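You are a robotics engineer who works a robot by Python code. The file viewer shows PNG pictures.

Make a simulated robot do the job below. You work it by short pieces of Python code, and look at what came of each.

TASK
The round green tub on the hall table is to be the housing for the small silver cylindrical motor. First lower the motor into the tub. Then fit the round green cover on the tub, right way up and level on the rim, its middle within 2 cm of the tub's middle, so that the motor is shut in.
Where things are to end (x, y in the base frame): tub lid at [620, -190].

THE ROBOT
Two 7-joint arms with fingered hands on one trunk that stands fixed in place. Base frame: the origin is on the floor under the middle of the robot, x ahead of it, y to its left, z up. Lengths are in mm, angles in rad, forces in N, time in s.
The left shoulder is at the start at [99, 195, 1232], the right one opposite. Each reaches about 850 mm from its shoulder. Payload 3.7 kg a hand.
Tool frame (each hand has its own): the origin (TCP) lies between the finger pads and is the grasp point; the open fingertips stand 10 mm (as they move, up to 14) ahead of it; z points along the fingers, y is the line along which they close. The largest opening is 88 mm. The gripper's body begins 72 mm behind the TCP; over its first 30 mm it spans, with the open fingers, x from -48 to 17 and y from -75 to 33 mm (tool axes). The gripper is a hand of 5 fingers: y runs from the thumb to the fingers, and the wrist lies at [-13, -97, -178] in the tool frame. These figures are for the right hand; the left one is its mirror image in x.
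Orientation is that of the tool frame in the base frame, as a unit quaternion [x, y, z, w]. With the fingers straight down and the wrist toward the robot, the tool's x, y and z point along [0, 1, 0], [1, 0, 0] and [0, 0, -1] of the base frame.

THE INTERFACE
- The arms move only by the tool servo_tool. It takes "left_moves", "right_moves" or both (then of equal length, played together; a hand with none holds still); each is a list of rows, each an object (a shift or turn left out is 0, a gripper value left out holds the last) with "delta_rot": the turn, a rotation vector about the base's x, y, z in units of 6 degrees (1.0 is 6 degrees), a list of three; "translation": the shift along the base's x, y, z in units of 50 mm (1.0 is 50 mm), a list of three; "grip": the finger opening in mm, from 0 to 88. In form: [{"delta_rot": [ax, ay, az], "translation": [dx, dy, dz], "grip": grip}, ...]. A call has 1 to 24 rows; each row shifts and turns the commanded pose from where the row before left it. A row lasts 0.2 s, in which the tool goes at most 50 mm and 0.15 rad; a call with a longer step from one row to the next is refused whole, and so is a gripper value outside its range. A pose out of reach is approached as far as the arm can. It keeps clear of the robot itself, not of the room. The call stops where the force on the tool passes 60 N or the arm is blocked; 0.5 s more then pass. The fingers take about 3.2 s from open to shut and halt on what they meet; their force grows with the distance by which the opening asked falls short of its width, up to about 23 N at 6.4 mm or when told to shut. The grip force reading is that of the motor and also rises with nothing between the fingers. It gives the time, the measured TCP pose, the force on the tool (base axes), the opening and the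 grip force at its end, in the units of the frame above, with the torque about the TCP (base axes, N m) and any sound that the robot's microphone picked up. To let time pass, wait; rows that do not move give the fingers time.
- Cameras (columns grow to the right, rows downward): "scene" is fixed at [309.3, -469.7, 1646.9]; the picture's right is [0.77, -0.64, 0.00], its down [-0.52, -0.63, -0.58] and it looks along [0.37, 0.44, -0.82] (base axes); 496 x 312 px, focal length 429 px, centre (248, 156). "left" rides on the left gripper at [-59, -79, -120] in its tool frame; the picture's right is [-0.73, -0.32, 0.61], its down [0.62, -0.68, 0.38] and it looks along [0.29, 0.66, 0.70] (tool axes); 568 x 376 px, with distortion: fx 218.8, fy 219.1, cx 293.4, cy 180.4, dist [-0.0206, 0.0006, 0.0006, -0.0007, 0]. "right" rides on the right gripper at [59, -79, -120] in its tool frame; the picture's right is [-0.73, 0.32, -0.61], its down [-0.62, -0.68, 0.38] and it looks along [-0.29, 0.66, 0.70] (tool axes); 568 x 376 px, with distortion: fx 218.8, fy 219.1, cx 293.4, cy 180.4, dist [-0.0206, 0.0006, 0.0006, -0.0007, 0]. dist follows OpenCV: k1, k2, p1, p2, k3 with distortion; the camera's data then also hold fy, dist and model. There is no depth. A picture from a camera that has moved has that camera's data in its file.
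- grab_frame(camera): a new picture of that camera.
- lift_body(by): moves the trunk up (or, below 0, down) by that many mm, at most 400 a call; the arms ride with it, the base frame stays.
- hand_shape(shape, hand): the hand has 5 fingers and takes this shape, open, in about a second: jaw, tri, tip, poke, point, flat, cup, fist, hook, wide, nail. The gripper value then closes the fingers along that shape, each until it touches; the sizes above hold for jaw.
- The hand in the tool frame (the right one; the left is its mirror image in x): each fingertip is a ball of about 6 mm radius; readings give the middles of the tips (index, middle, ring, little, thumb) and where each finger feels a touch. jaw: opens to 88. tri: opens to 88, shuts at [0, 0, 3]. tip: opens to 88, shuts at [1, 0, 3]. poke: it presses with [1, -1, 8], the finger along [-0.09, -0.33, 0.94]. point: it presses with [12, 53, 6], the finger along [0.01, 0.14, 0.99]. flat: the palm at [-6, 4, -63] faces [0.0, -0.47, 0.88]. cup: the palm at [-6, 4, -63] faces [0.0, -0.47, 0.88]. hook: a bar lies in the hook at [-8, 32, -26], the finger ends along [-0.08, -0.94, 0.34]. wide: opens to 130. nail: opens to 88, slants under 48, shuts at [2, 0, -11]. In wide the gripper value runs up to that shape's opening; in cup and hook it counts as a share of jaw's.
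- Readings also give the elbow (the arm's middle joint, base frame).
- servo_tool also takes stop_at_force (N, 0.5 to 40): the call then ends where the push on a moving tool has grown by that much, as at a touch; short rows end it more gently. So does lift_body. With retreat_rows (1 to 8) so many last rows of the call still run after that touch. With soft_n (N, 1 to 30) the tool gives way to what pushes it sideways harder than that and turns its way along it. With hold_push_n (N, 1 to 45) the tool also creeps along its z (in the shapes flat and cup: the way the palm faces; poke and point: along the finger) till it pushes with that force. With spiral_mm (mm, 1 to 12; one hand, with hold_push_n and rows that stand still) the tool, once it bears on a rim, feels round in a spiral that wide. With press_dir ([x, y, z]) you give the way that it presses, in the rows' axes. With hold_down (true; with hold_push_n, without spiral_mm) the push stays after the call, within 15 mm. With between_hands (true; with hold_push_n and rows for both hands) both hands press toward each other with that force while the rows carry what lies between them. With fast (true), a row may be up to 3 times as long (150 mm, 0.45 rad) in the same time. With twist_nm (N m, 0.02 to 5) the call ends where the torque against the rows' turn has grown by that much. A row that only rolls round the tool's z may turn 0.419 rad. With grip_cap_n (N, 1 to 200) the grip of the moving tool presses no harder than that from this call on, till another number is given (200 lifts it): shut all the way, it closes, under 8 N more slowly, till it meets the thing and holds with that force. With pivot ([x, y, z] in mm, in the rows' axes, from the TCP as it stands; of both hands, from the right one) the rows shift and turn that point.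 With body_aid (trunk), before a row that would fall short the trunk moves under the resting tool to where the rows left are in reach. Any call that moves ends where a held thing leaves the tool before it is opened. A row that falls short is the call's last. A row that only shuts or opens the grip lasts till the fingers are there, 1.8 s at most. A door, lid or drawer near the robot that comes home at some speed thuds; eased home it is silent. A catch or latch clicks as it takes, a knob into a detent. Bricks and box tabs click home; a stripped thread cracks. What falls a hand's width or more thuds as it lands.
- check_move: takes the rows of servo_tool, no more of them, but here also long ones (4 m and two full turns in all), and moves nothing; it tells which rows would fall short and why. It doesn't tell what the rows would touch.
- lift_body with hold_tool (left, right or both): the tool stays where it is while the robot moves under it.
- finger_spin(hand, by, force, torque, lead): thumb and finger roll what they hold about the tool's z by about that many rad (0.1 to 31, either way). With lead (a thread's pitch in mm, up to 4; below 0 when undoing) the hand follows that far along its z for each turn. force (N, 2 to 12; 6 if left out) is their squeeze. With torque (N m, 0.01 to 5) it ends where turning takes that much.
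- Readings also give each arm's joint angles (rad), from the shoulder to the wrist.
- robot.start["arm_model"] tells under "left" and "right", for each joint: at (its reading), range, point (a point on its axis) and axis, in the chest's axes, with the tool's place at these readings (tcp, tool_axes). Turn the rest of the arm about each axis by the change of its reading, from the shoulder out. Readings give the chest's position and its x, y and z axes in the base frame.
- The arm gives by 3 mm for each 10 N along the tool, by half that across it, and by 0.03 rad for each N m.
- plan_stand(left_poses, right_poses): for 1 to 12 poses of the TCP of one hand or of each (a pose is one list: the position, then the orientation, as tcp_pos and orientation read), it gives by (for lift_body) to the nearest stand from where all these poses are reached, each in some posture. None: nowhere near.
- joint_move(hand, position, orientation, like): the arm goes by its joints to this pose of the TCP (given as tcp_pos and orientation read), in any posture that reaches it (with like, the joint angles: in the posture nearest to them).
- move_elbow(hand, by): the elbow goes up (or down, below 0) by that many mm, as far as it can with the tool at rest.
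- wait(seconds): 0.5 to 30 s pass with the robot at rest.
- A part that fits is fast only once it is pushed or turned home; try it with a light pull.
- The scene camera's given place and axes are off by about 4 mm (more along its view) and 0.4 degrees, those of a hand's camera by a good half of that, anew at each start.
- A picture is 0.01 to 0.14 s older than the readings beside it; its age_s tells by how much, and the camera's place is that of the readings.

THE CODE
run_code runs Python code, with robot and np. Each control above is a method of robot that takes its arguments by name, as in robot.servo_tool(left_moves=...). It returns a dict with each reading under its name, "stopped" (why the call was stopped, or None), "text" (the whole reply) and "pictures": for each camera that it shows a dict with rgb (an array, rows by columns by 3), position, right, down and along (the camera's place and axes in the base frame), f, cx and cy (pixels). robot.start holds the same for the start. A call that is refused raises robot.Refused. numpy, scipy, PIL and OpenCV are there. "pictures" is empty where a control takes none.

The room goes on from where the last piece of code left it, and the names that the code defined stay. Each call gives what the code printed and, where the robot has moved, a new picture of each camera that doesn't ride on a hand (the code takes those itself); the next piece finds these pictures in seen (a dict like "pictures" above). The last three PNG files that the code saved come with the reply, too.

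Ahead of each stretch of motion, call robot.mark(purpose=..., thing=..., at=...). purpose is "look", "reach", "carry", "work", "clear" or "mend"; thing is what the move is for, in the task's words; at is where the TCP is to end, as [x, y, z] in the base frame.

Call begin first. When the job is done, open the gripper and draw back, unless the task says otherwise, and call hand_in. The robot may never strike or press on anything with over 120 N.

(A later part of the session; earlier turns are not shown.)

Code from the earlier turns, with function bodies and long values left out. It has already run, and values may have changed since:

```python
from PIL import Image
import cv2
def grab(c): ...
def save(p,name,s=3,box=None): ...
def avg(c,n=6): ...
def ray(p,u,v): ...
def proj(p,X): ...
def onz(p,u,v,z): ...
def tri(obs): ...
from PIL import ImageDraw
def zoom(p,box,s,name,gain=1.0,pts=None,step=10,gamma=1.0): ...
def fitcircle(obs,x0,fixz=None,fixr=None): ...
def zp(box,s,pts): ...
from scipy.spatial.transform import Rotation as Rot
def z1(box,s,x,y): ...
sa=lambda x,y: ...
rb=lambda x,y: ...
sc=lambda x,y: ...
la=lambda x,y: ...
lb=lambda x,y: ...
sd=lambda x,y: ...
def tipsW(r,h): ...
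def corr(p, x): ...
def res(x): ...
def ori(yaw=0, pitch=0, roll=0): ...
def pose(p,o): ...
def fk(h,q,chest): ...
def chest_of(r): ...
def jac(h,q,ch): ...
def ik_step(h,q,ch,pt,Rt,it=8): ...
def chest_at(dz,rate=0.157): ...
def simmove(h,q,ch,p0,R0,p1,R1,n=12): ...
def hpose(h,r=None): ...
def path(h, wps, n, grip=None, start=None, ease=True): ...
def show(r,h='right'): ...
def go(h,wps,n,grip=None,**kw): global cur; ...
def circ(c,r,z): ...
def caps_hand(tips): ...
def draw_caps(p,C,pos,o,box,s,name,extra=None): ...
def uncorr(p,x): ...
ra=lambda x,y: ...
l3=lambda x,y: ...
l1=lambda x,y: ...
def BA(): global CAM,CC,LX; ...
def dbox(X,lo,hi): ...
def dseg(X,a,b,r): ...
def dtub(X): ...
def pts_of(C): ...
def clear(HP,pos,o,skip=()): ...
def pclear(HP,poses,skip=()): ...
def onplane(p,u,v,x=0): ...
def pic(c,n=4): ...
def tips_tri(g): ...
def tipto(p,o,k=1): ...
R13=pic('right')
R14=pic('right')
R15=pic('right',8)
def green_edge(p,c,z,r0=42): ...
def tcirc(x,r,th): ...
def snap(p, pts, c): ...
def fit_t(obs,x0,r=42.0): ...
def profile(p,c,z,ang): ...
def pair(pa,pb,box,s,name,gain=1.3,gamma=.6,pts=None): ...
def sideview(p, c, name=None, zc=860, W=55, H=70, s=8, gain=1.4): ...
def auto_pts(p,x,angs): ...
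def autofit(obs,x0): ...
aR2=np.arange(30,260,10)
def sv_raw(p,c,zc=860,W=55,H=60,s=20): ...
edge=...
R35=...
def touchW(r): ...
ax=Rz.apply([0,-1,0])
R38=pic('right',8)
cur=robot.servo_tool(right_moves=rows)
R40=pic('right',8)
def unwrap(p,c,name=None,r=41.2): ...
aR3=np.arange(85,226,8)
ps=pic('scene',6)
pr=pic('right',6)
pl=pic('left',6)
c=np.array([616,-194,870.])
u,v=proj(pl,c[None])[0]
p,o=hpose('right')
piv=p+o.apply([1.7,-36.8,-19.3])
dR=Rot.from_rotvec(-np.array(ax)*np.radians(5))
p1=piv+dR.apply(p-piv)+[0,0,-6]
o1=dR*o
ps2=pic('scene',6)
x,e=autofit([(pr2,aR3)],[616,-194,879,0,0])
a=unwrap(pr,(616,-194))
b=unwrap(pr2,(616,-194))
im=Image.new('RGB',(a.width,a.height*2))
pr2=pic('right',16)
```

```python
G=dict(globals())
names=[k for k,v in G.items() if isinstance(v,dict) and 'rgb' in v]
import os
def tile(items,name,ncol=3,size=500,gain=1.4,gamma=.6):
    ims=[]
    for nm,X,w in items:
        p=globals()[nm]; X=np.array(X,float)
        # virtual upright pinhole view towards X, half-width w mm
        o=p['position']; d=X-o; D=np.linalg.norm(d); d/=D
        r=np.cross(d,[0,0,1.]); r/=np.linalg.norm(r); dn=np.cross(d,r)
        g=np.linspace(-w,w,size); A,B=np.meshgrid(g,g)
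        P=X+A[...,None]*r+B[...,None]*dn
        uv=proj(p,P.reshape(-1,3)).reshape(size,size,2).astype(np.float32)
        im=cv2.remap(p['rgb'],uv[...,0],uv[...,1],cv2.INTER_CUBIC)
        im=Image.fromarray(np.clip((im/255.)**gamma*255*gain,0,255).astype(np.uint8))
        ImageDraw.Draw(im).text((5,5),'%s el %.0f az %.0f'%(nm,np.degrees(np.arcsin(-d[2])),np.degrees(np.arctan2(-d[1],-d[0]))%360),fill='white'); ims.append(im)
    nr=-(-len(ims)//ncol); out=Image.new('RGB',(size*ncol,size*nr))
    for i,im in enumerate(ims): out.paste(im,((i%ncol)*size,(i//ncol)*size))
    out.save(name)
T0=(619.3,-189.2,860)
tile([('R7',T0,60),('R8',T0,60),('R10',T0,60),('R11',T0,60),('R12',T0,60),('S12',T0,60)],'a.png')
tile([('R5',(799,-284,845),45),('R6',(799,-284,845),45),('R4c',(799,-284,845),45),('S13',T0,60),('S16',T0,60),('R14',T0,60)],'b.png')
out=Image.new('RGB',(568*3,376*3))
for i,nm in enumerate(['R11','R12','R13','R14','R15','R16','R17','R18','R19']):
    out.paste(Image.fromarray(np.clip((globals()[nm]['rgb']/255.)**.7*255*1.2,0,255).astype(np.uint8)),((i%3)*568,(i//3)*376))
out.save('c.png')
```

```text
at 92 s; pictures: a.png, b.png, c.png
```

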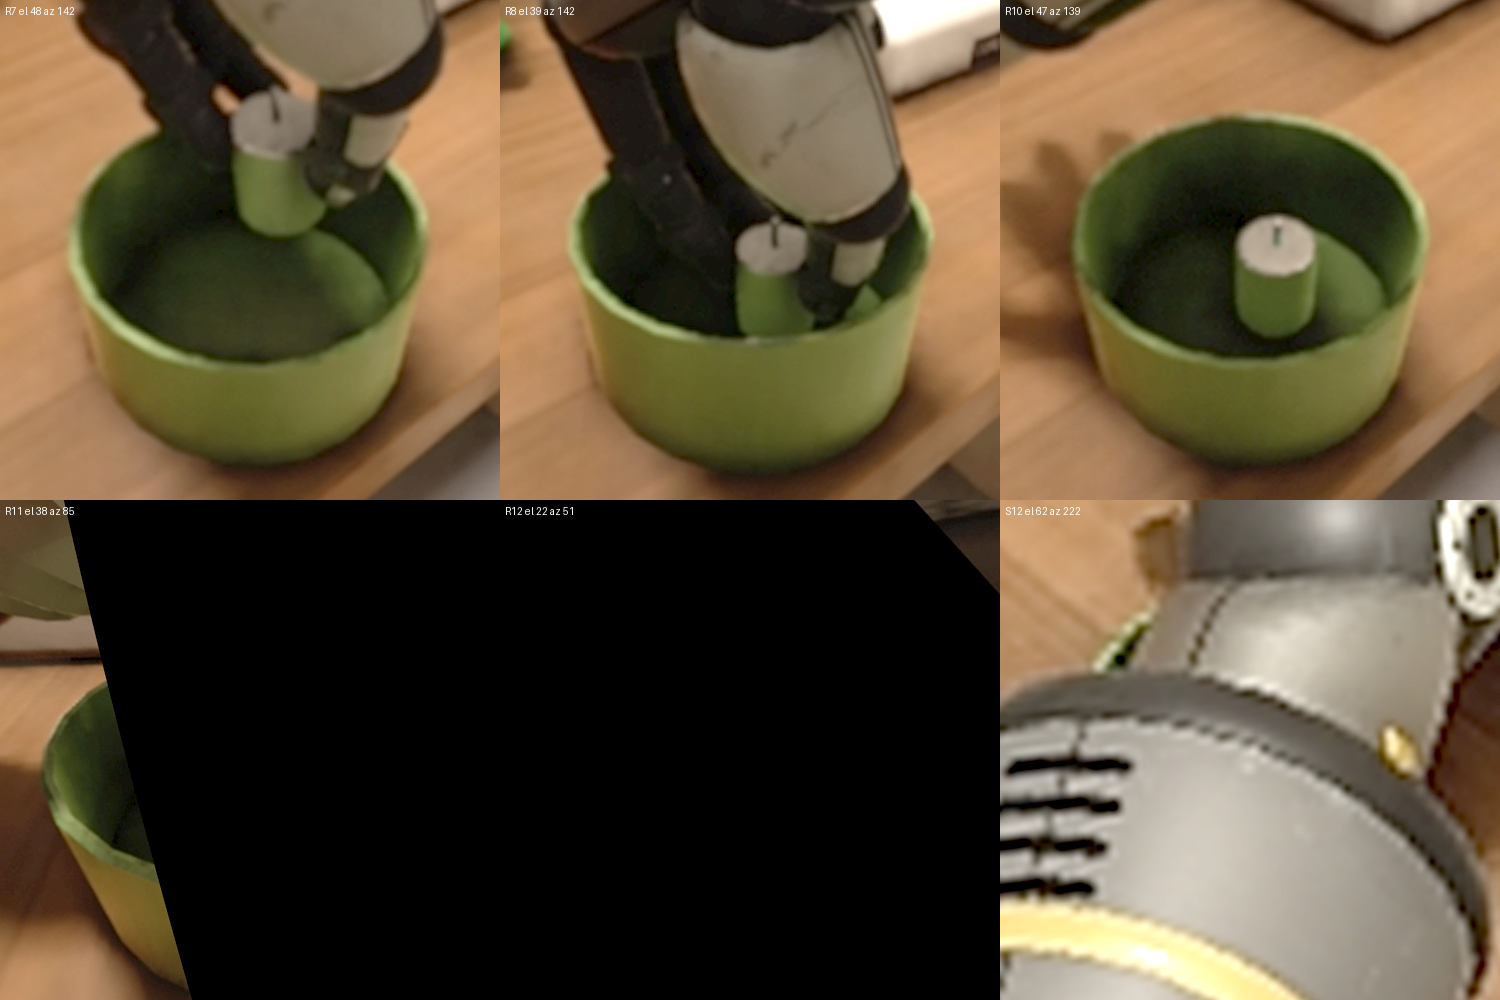

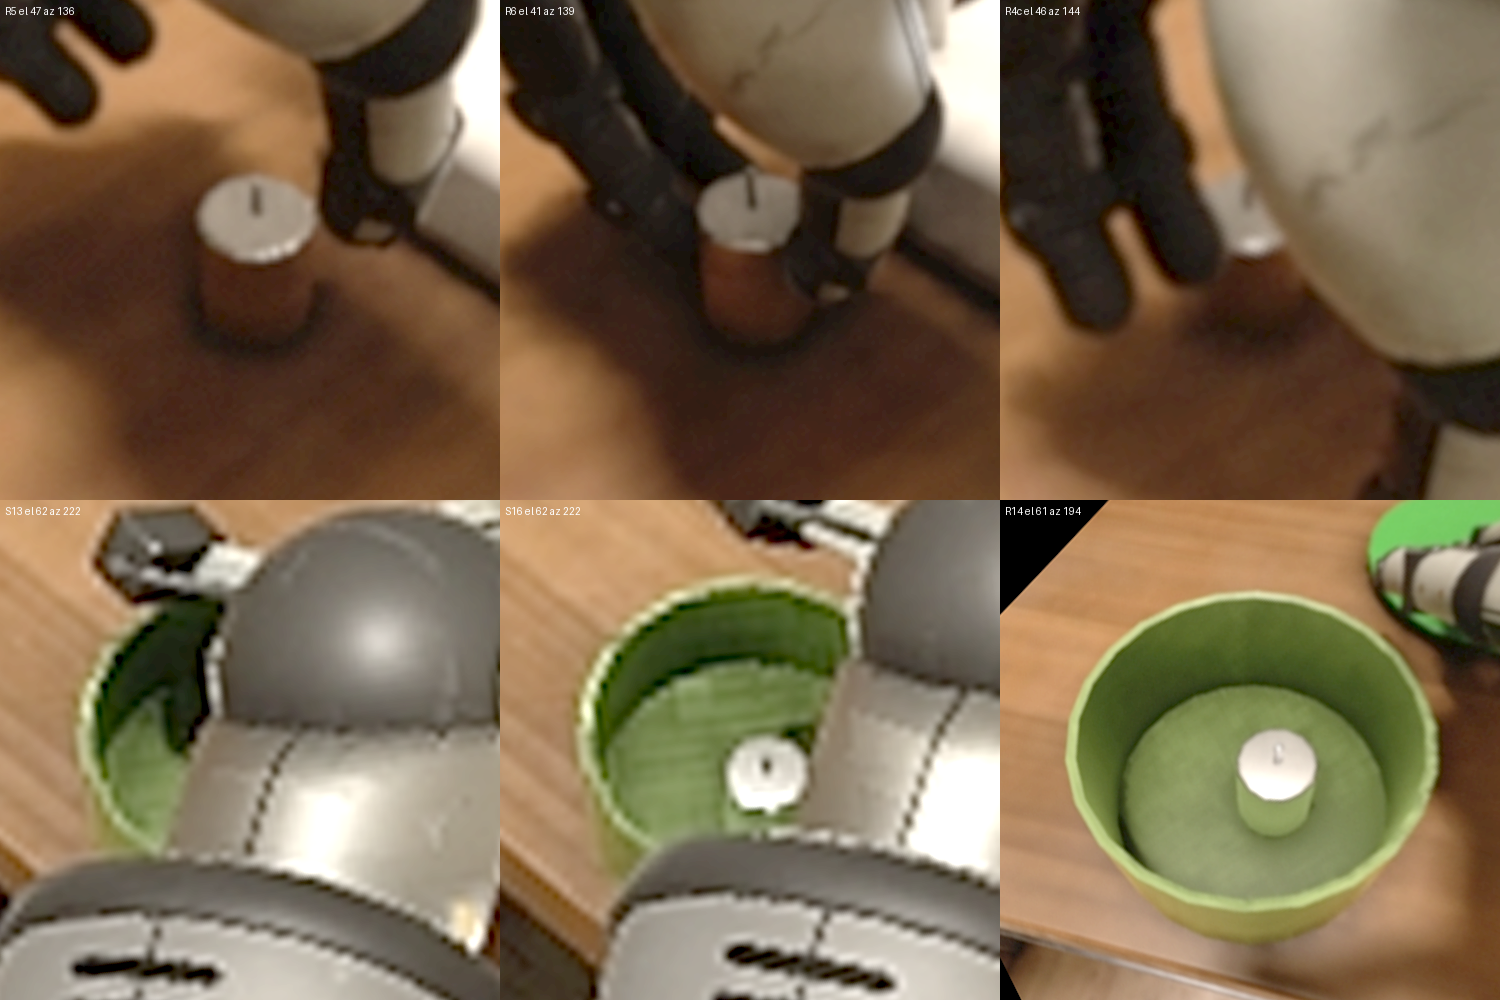

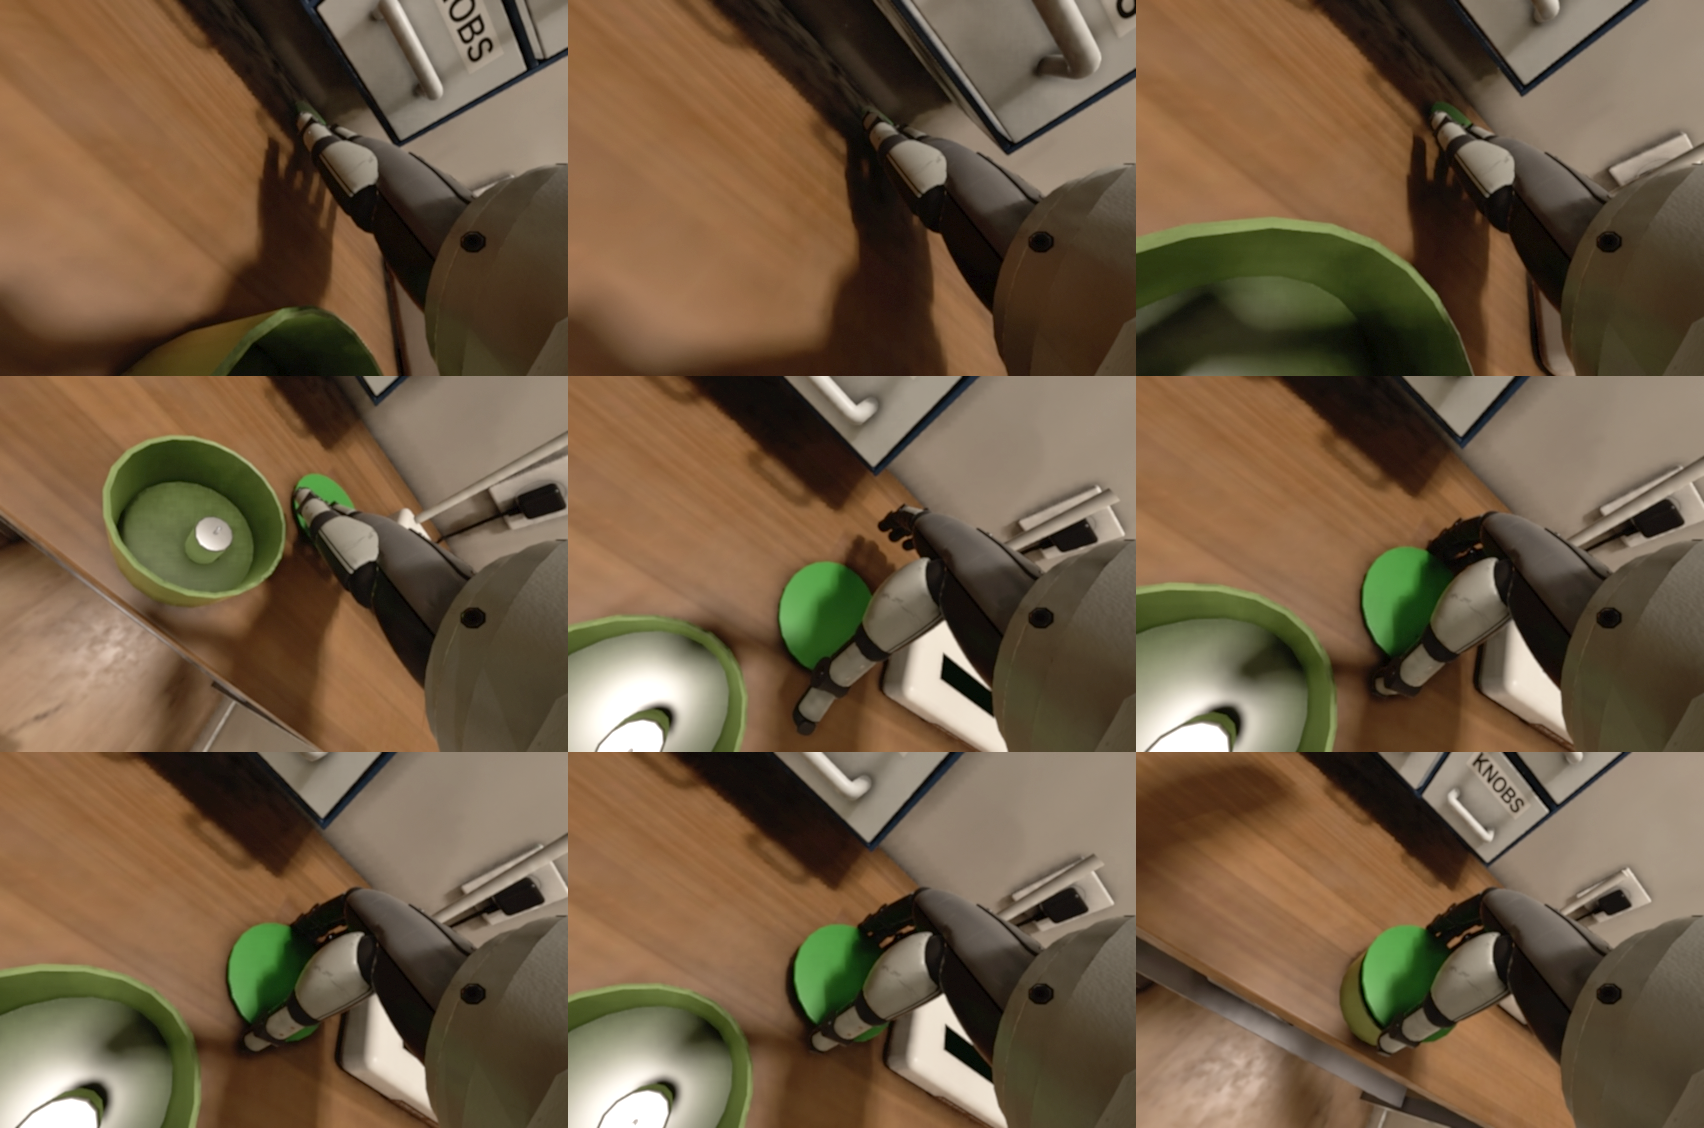

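```python
T1=(617,-192,865)
tile([(n,T1,58) for n in ['R19','R20','R21','R22','R23','R24','R25','R26','R27','R28','R29','R30']],'a.png',4,450)
tile([(n,T1,58) for n in ['R31','R32','R33','R34','R35','R36','R37','R38','R39','R40','pr2','S35']],'b.png',4,450)
print(onz(R14,323,130,839),onz(R13,318,122,839),onz(R15,258,240,839))
tile([('R14',onz(R14,323,130,839),55),('R13',onz(R13,318,122,839),55),('R15',onz(R15,258,240,839),55),('R16',onz(R15,258,240,839),55),('R17',onz(R15,258,240,839),55),('R18',onz(R15,258,240,839)+[0,0,25],55)],'c.png',3,560,gain=1.7)
```

```text
[ 727.54439132 -240.99511302  839.        ] [ 835.16352798 -197.34670946  839.        ] [ 710.93494952 -247.83567958  839.        ]
at 92 s; pictures: a.png, b.png, c.png
```

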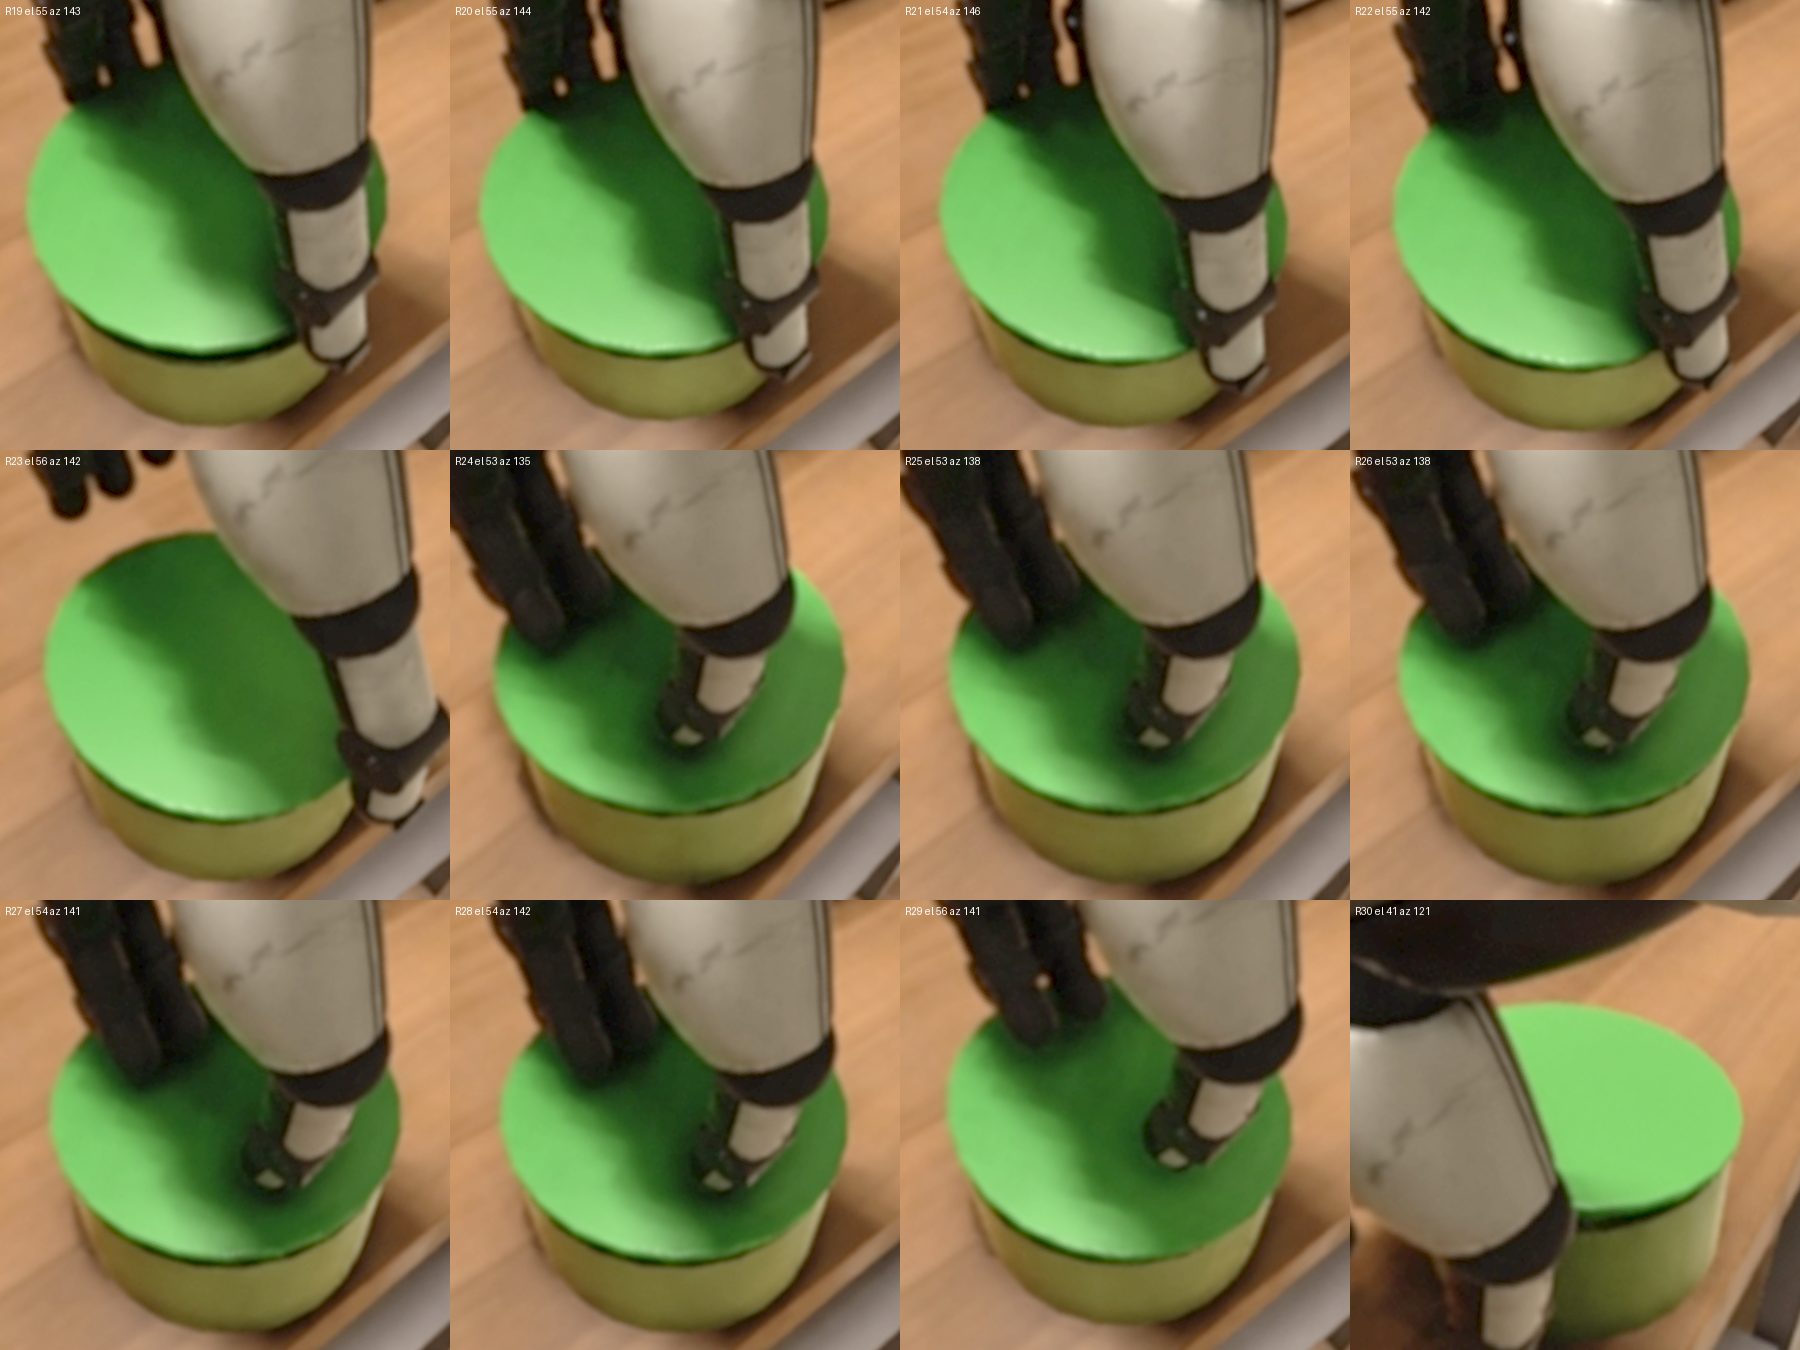

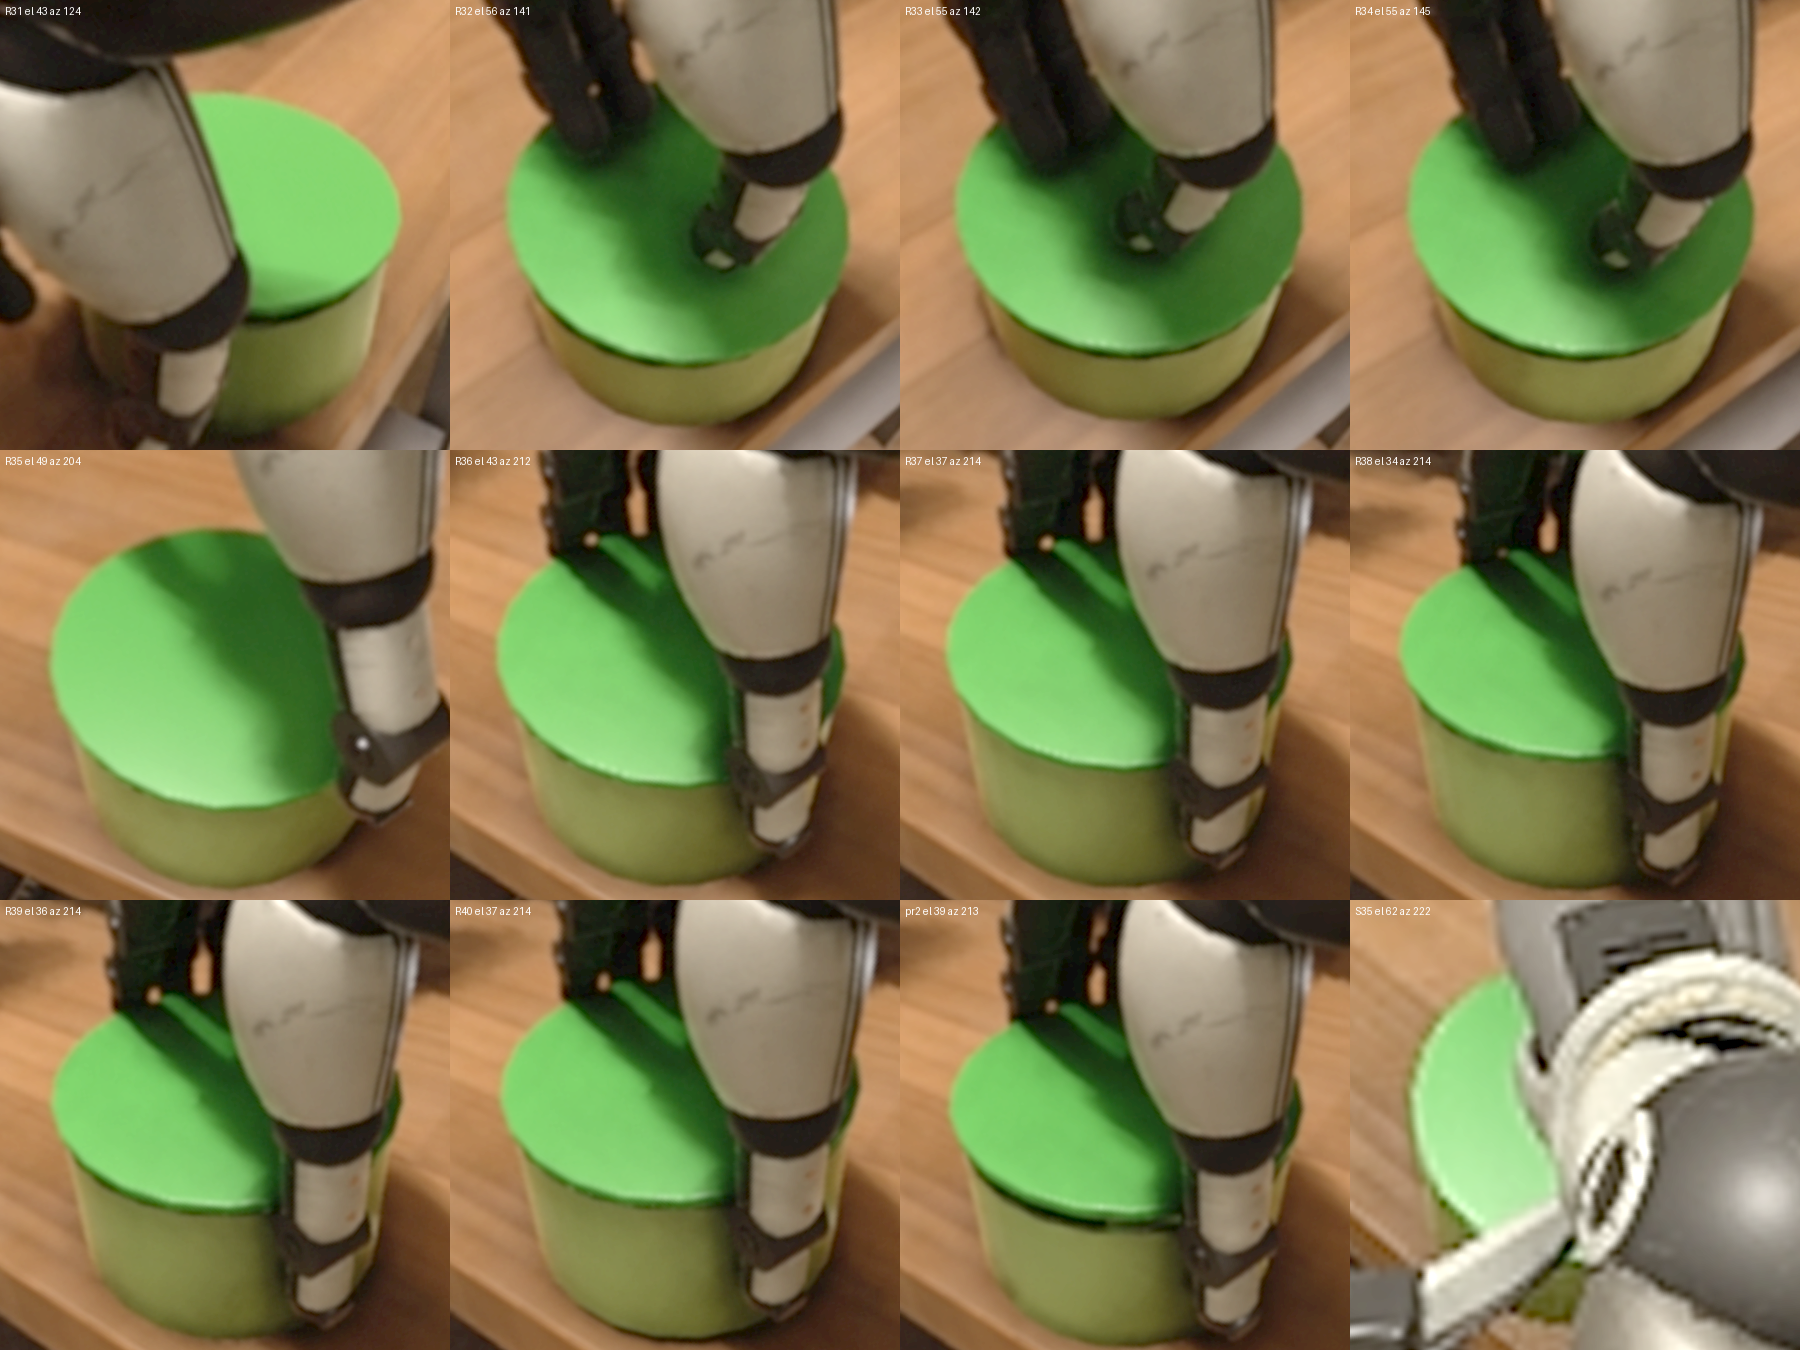

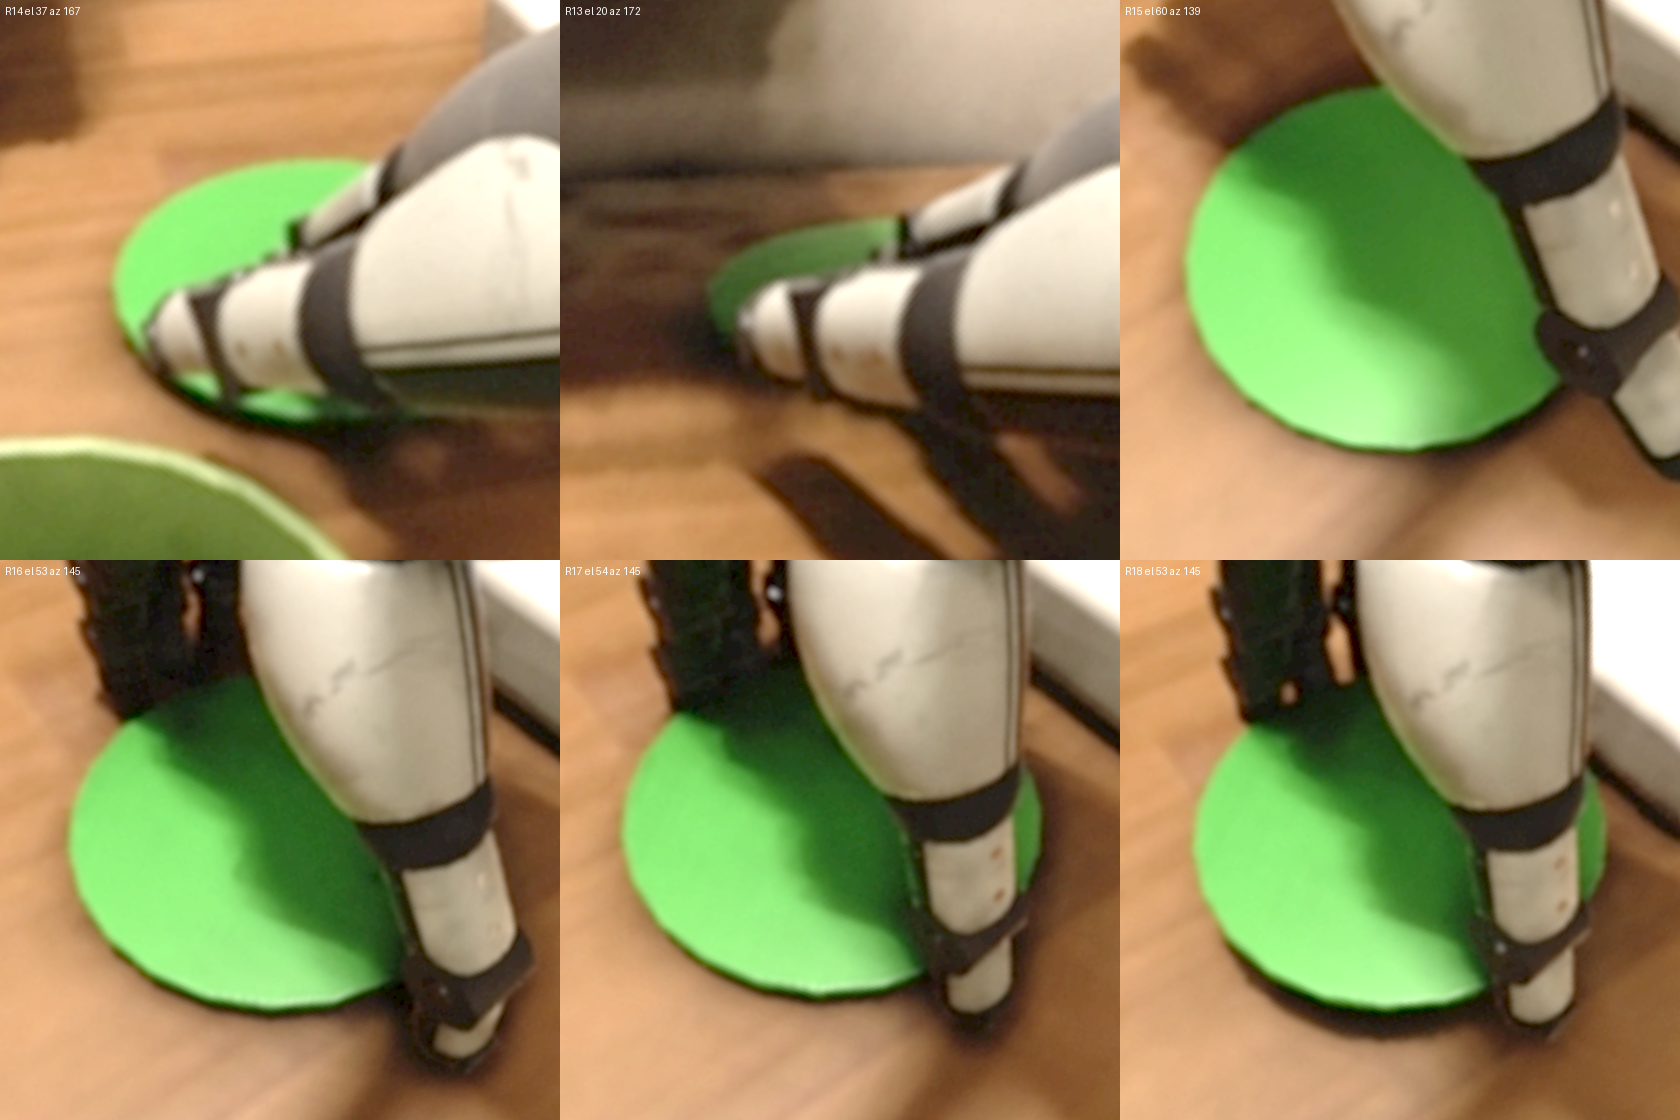

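```python
from scipy.ndimage import gaussian_filter1d as gf1
def polar(p,x,rs,angs,chan):
    x=np.array(x,float)
    P=np.stack([tcirc(x,r,np.radians(angs)) for r in rs],0)
    uv=proj(p,P.reshape(-1,3)).reshape(len(rs),len(angs),2).astype(np.float32)
    im=cv2.remap(p['rgb'].astype(np.float32),uv[...,0],uv[...,1],cv2.INTER_CUBIC)
    return im
rs=np.arange(34,48,.05); angs=np.arange(0,360,.25)
ims=[]
for nm,x in [('R14',[619.3,-189.2,870.2,0,0]),('R15',[619.3,-189.2,870.2,0,0]),('R16',[619.3,-189.2,870.2,0,0]),('R13',[619.3,-189.2,870.2,0,0]),('pr2',[616.5,-193.5,878,0,0]),('pr2',[616.5,-193.5,831,0,0])]:
    im=polar(globals()[nm],x,rs,angs,None); im=Image.fromarray(np.clip((np.clip(im,0,255)/255)**.6*255*1.3,0,255).astype(np.uint8)); d=ImageDraw.Draw(im)
    for a in range(0,360,18): d.text((a*4,0),str(a),fill='white'); d.line([a*4,0,a*4,12],fill='white')
    for r in range(36,48,2): d.text((0,(r-34)*20-5),str(r),fill='white')
    ims.append(im)
out=Image.new('RGB',(1440,280*len(ims)))
for i,im in enumerate(ims): out.paste(im,(0,280*i))
out.save('a.png')
```

```text
at 92 s; pictures: a.png
```

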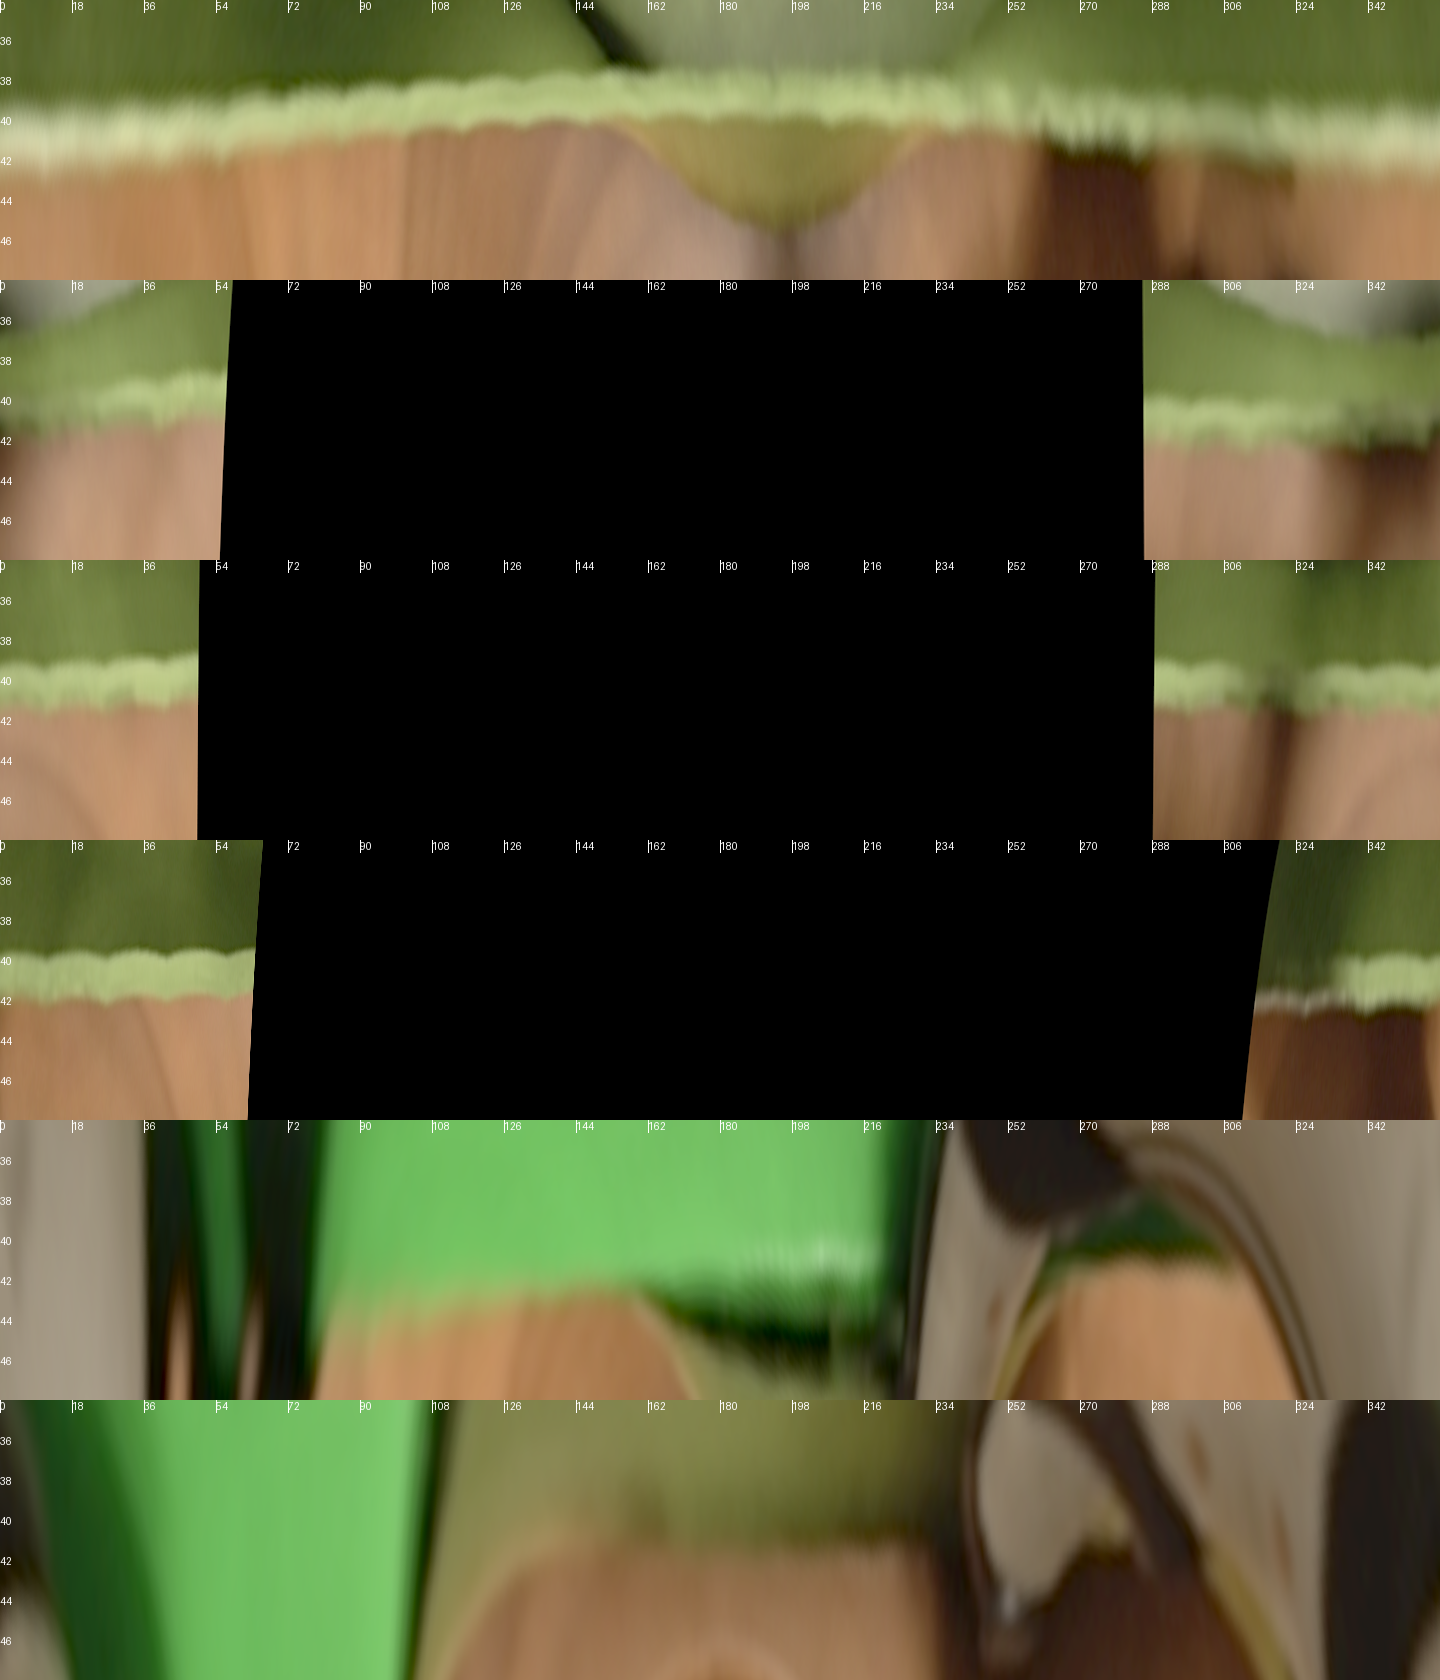

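```python
import matplotlib; matplotlib.use('Agg')
import matplotlib.pyplot as plt
def edge(p,x,a0,a1,feat,sign,rlo=38,rhi=47):
    rs=np.arange(rlo-2,rhi+2,.05); an=np.arange(a0,a1,.25); im=polar(p,x,rs,an,None); f=feat(im)
    g=sign*gf1(gf1(f,8,axis=0,order=1),3,axis=1); g[:40]=0; g[-40:]=0
    i=g.argmax(0); r=[]
    for k,ii in enumerate(i):
        w=np.clip(g[ii-20:ii+21,k]-.4*g[ii,k],0,None); r.append((w*rs[ii-20:ii+21]).sum()/max(w.sum(),1e-9))
    r=np.array(r); res=r-np.polyval(np.polyfit(an-an.mean(),r,4),an-an.mean())
    return an,r,res
def phase(an,res,N=24):
    c=(res*np.exp(1j*N*np.radians(an))).mean()*2; return round(abs(c),3),round(np.degrees(np.angle(c))/N%(360/N),1)
lum=lambda im:im@np.array([.3,.59,.11]); grn=lambda im:im[...,1]-im[...,0]
jobs=[('R14 rim',R14,[620.5,-189.5,870.2,0,0],60,240,lum,1,36,40),
('pr2 lid far',pr2,[616.5,-193.5,878,0,0],88,158,grn,-1,39,47),
('pr2 lid near',pr2,[616.5,-193.5,878,0,0],160,218,lum,-1,39,45),
('pr2 rim',pr2,[616.5,-193.5,871.5,0,0],165,204,lum,1,39,44),
('pr2 bottom',pr2,[616.5,-193.5,831,0,0],150,228,lum,1,38,44),
('R40 lid near',R40,[616,-194,881,0,0],160,218,lum,-1,39,45),
('pr lid near',pr,[616,-194,881,0,0],160,218,lum,-1,39,45),
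('pr bottom',pr,[616,-194,836,0,0],170,228,lum,-1,37,43),
('R35 lid near',R35,[615.8,-193.1,876,2,4],140,225,lum,-1,39,45),
('R35 bottom',R35,[615.8,-193.1,831,0,0],150,235,lum,1,38,44),
('R38 lid near',R38,[615.8,-193.1,876,2,4],160,220,lum,-1,39,45),
('R38 bottom',R38,[615.8,-193.1,831,0,0],150,228,lum,1,38,44)]
fig,axs=plt.subplots(6,2,figsize=(16,14))
for j,a in zip(jobs,axs.ravel()):
    an,r,res=edge(*j[1:]); print(j[0],[(N,phase(an,res,N)) for N in (20,24,28,32)]); a.plot(an,res); a.set_title(j[0]); a.grid()
plt.tight_layout(); plt.savefig('a.png',dpi=80); plt.close()
```

```text
Traceback (most recent call last):
  File "code87", line 2, in <module>
    import matplotlib; matplotlib.use('Agg')
    ^^^^^^^^^^^^^^^^^
ModuleNotFoundError: No module named 'matplotlib'
at 92 s; pictures: none, as the robot has not moved
```

```python
def edge(p,x,a0,a1,feat,sign,rlo=38,rhi=47):
    rs=np.arange(rlo-2,rhi+2,.05); an=np.arange(a0,a1,.25); im=polar(p,x,rs,an,None); f=feat(im)
    g=sign*gf1(gf1(f,8,axis=0,order=1),3,axis=1); g[:40]=0; g[-40:]=0
    i=np.clip(g.argmax(0),40,len(rs)-41); r=[]
    for k,ii in enumerate(i):
        w=np.clip(g[ii-20:ii+21,k]-.4*g[ii,k],0,None)+1e-9; r.append((w*rs[ii-20:ii+21]).sum()/w.sum())
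    r=np.array(r); res=r-np.polyval(np.polyfit(an-an.mean(),r,3),an-an.mean())
    return an,r,res
def phase(an,res,N=24):
    c=(res*np.exp(1j*N*np.radians(an))).mean()*2; return float(round(abs(c),3)),float(round(np.degrees(np.angle(c))/N%(360/N),1))
lum=lambda im:im@np.array([.3,.59,.11]); grn=lambda im:im[...,1]-im[...,0]
def runjobs(jobs,name):
    out=Image.new('RGB',(1500,200*((len(jobs)+1)//2)),'white'); d=ImageDraw.Draw(out)
    for k,j in enumerate(jobs):
        an,r,res=edge(*j[1:]); print(j[0],round(r.mean(),2),[(N,phase(an,res,N)) for N in (20,24,28,32)])
        x0=(k%2)*750+10; y0=(k//2)*200+100; sc=720/(an[-1]-an[0])
        for a in range(0,400,15):
            if an[0]<=a<=an[-1]: d.line([x0+(a-an[0])*sc,y0-80,x0+(a-an[0])*sc,y0+80],fill='lightgray'); d.text((x0+(a-an[0])*sc,y0+80),str(a),fill='black')
        d.line([(x0+(a-an[0])*sc,y0-np.clip(v,-.5,.5)*160) for a,v in zip(an,res)],fill='blue'); d.text((x0,y0-95),j[0],fill='red')
    out.save(name)
jobs=[('R14 rim',R14,[620.5,-189.5,870.2,0,0],60,240,lum,1,36,40),
('pr2 lid far',pr2,[616.5,-193.5,878,0,0],88,158,grn,-1,39,47),
('pr2 lid near',pr2,[616.5,-193.5,878,0,0],160,218,lum,-1,39,45),
('pr2 rim',pr2,[616.5,-193.5,871.5,0,0],165,204,lum,1,39,44),
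('pr2 bottom',pr2,[616.5,-193.5,831,0,0],150,228,lum,1,38,44),
('R40 lid near',R40,[616,-194,881,0,0],160,218,lum,-1,39,45),
('pr lid near',pr,[616,-194,881,0,0],160,218,lum,-1,39,45),
('pr bottom',pr,[616,-194,836,0,0],170,228,lum,-1,37,43),
('R35 lid near',R35,[615.8,-193.1,876,2,4],140,225,lum,-1,39,45),
('R35 bottom',R35,[615.8,-193.1,831,0,0],150,235,lum,1,38,44),
('R38 lid near',R38,[615.8,-193.1,876,2,4],160,220,lum,-1,39,45),
('R38 bottom',R38,[615.8,-193.1,831,0,0],150,228,lum,1,38,44)]
runjobs(jobs,'a.png')
```

```text
R14 rim 38.84 [(20, (0.009, 9.5)), (24, (0.11, 12.0)), (28, (0.011, 5.5)), (32, (0.018, 1.8))]
pr2 lid far 42.9 [(20, (0.065, 15.5)), (24, (0.124, 2.9)), (28, (0.052, 4.4)), (32, (0.033, 4.3))]
pr2 lid near 42.0 [(20, (0.047, 1.6)), (24, (0.135, 3.8)), (28, (0.084, 4.7)), (32, (0.024, 11.0))]
pr2 rim 41.58 [(20, (0.114, 8.3)), (24, (0.124, 8.3)), (28, (0.092, 8.1)), (32, (0.035, 7.4))]
pr2 bottom 42.02 [(20, (0.402, 8.9)), (24, (0.334, 5.5)), (28, (0.134, 2.0)), (32, (0.099, 1.2))]
R40 lid near 42.78 [(20, (0.041, 2.4)), (24, (0.11, 5.3)), (28, (0.077, 5.5)), (32, (0.025, 2.0))]
pr lid near 42.78 [(20, (0.038, 2.1)), (24, (0.104, 5.4)), (28, (0.072, 5.6)), (32, (0.027, 1.7))]
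pr bottom 40.57 [(20, (0.038, 9.4)), (24, (0.087, 11.7)), (28, (0.049, 0.8)), (32, (0.02, 6.1))]
R35 lid near 42.01 [(20, (0.038, 4.1)), (24, (0.097, 5.5)), (28, (0.031, 7.6)), (32, (0.017, 9.2))]
R35 bottom 41.71 [(20, (0.094, 11.7)), (24, (0.131, 8.2)), (28, (0.121, 1.0)), (32, (0.084, 9.5))]
R38 lid near 39.72 [(20, (0.053, 17.7)), (24, (0.069, 1.4)), (28, (0.015, 0.1)), (32, (0.031, 9.4))]
R38 bottom 39.55 [(20, (0.211, 9.3)), (24, (0.18, 5.7)), (28, (0.107, 0.0)), (32, (0.138, 9.6))]
at 92 s; pictures: a.png
```

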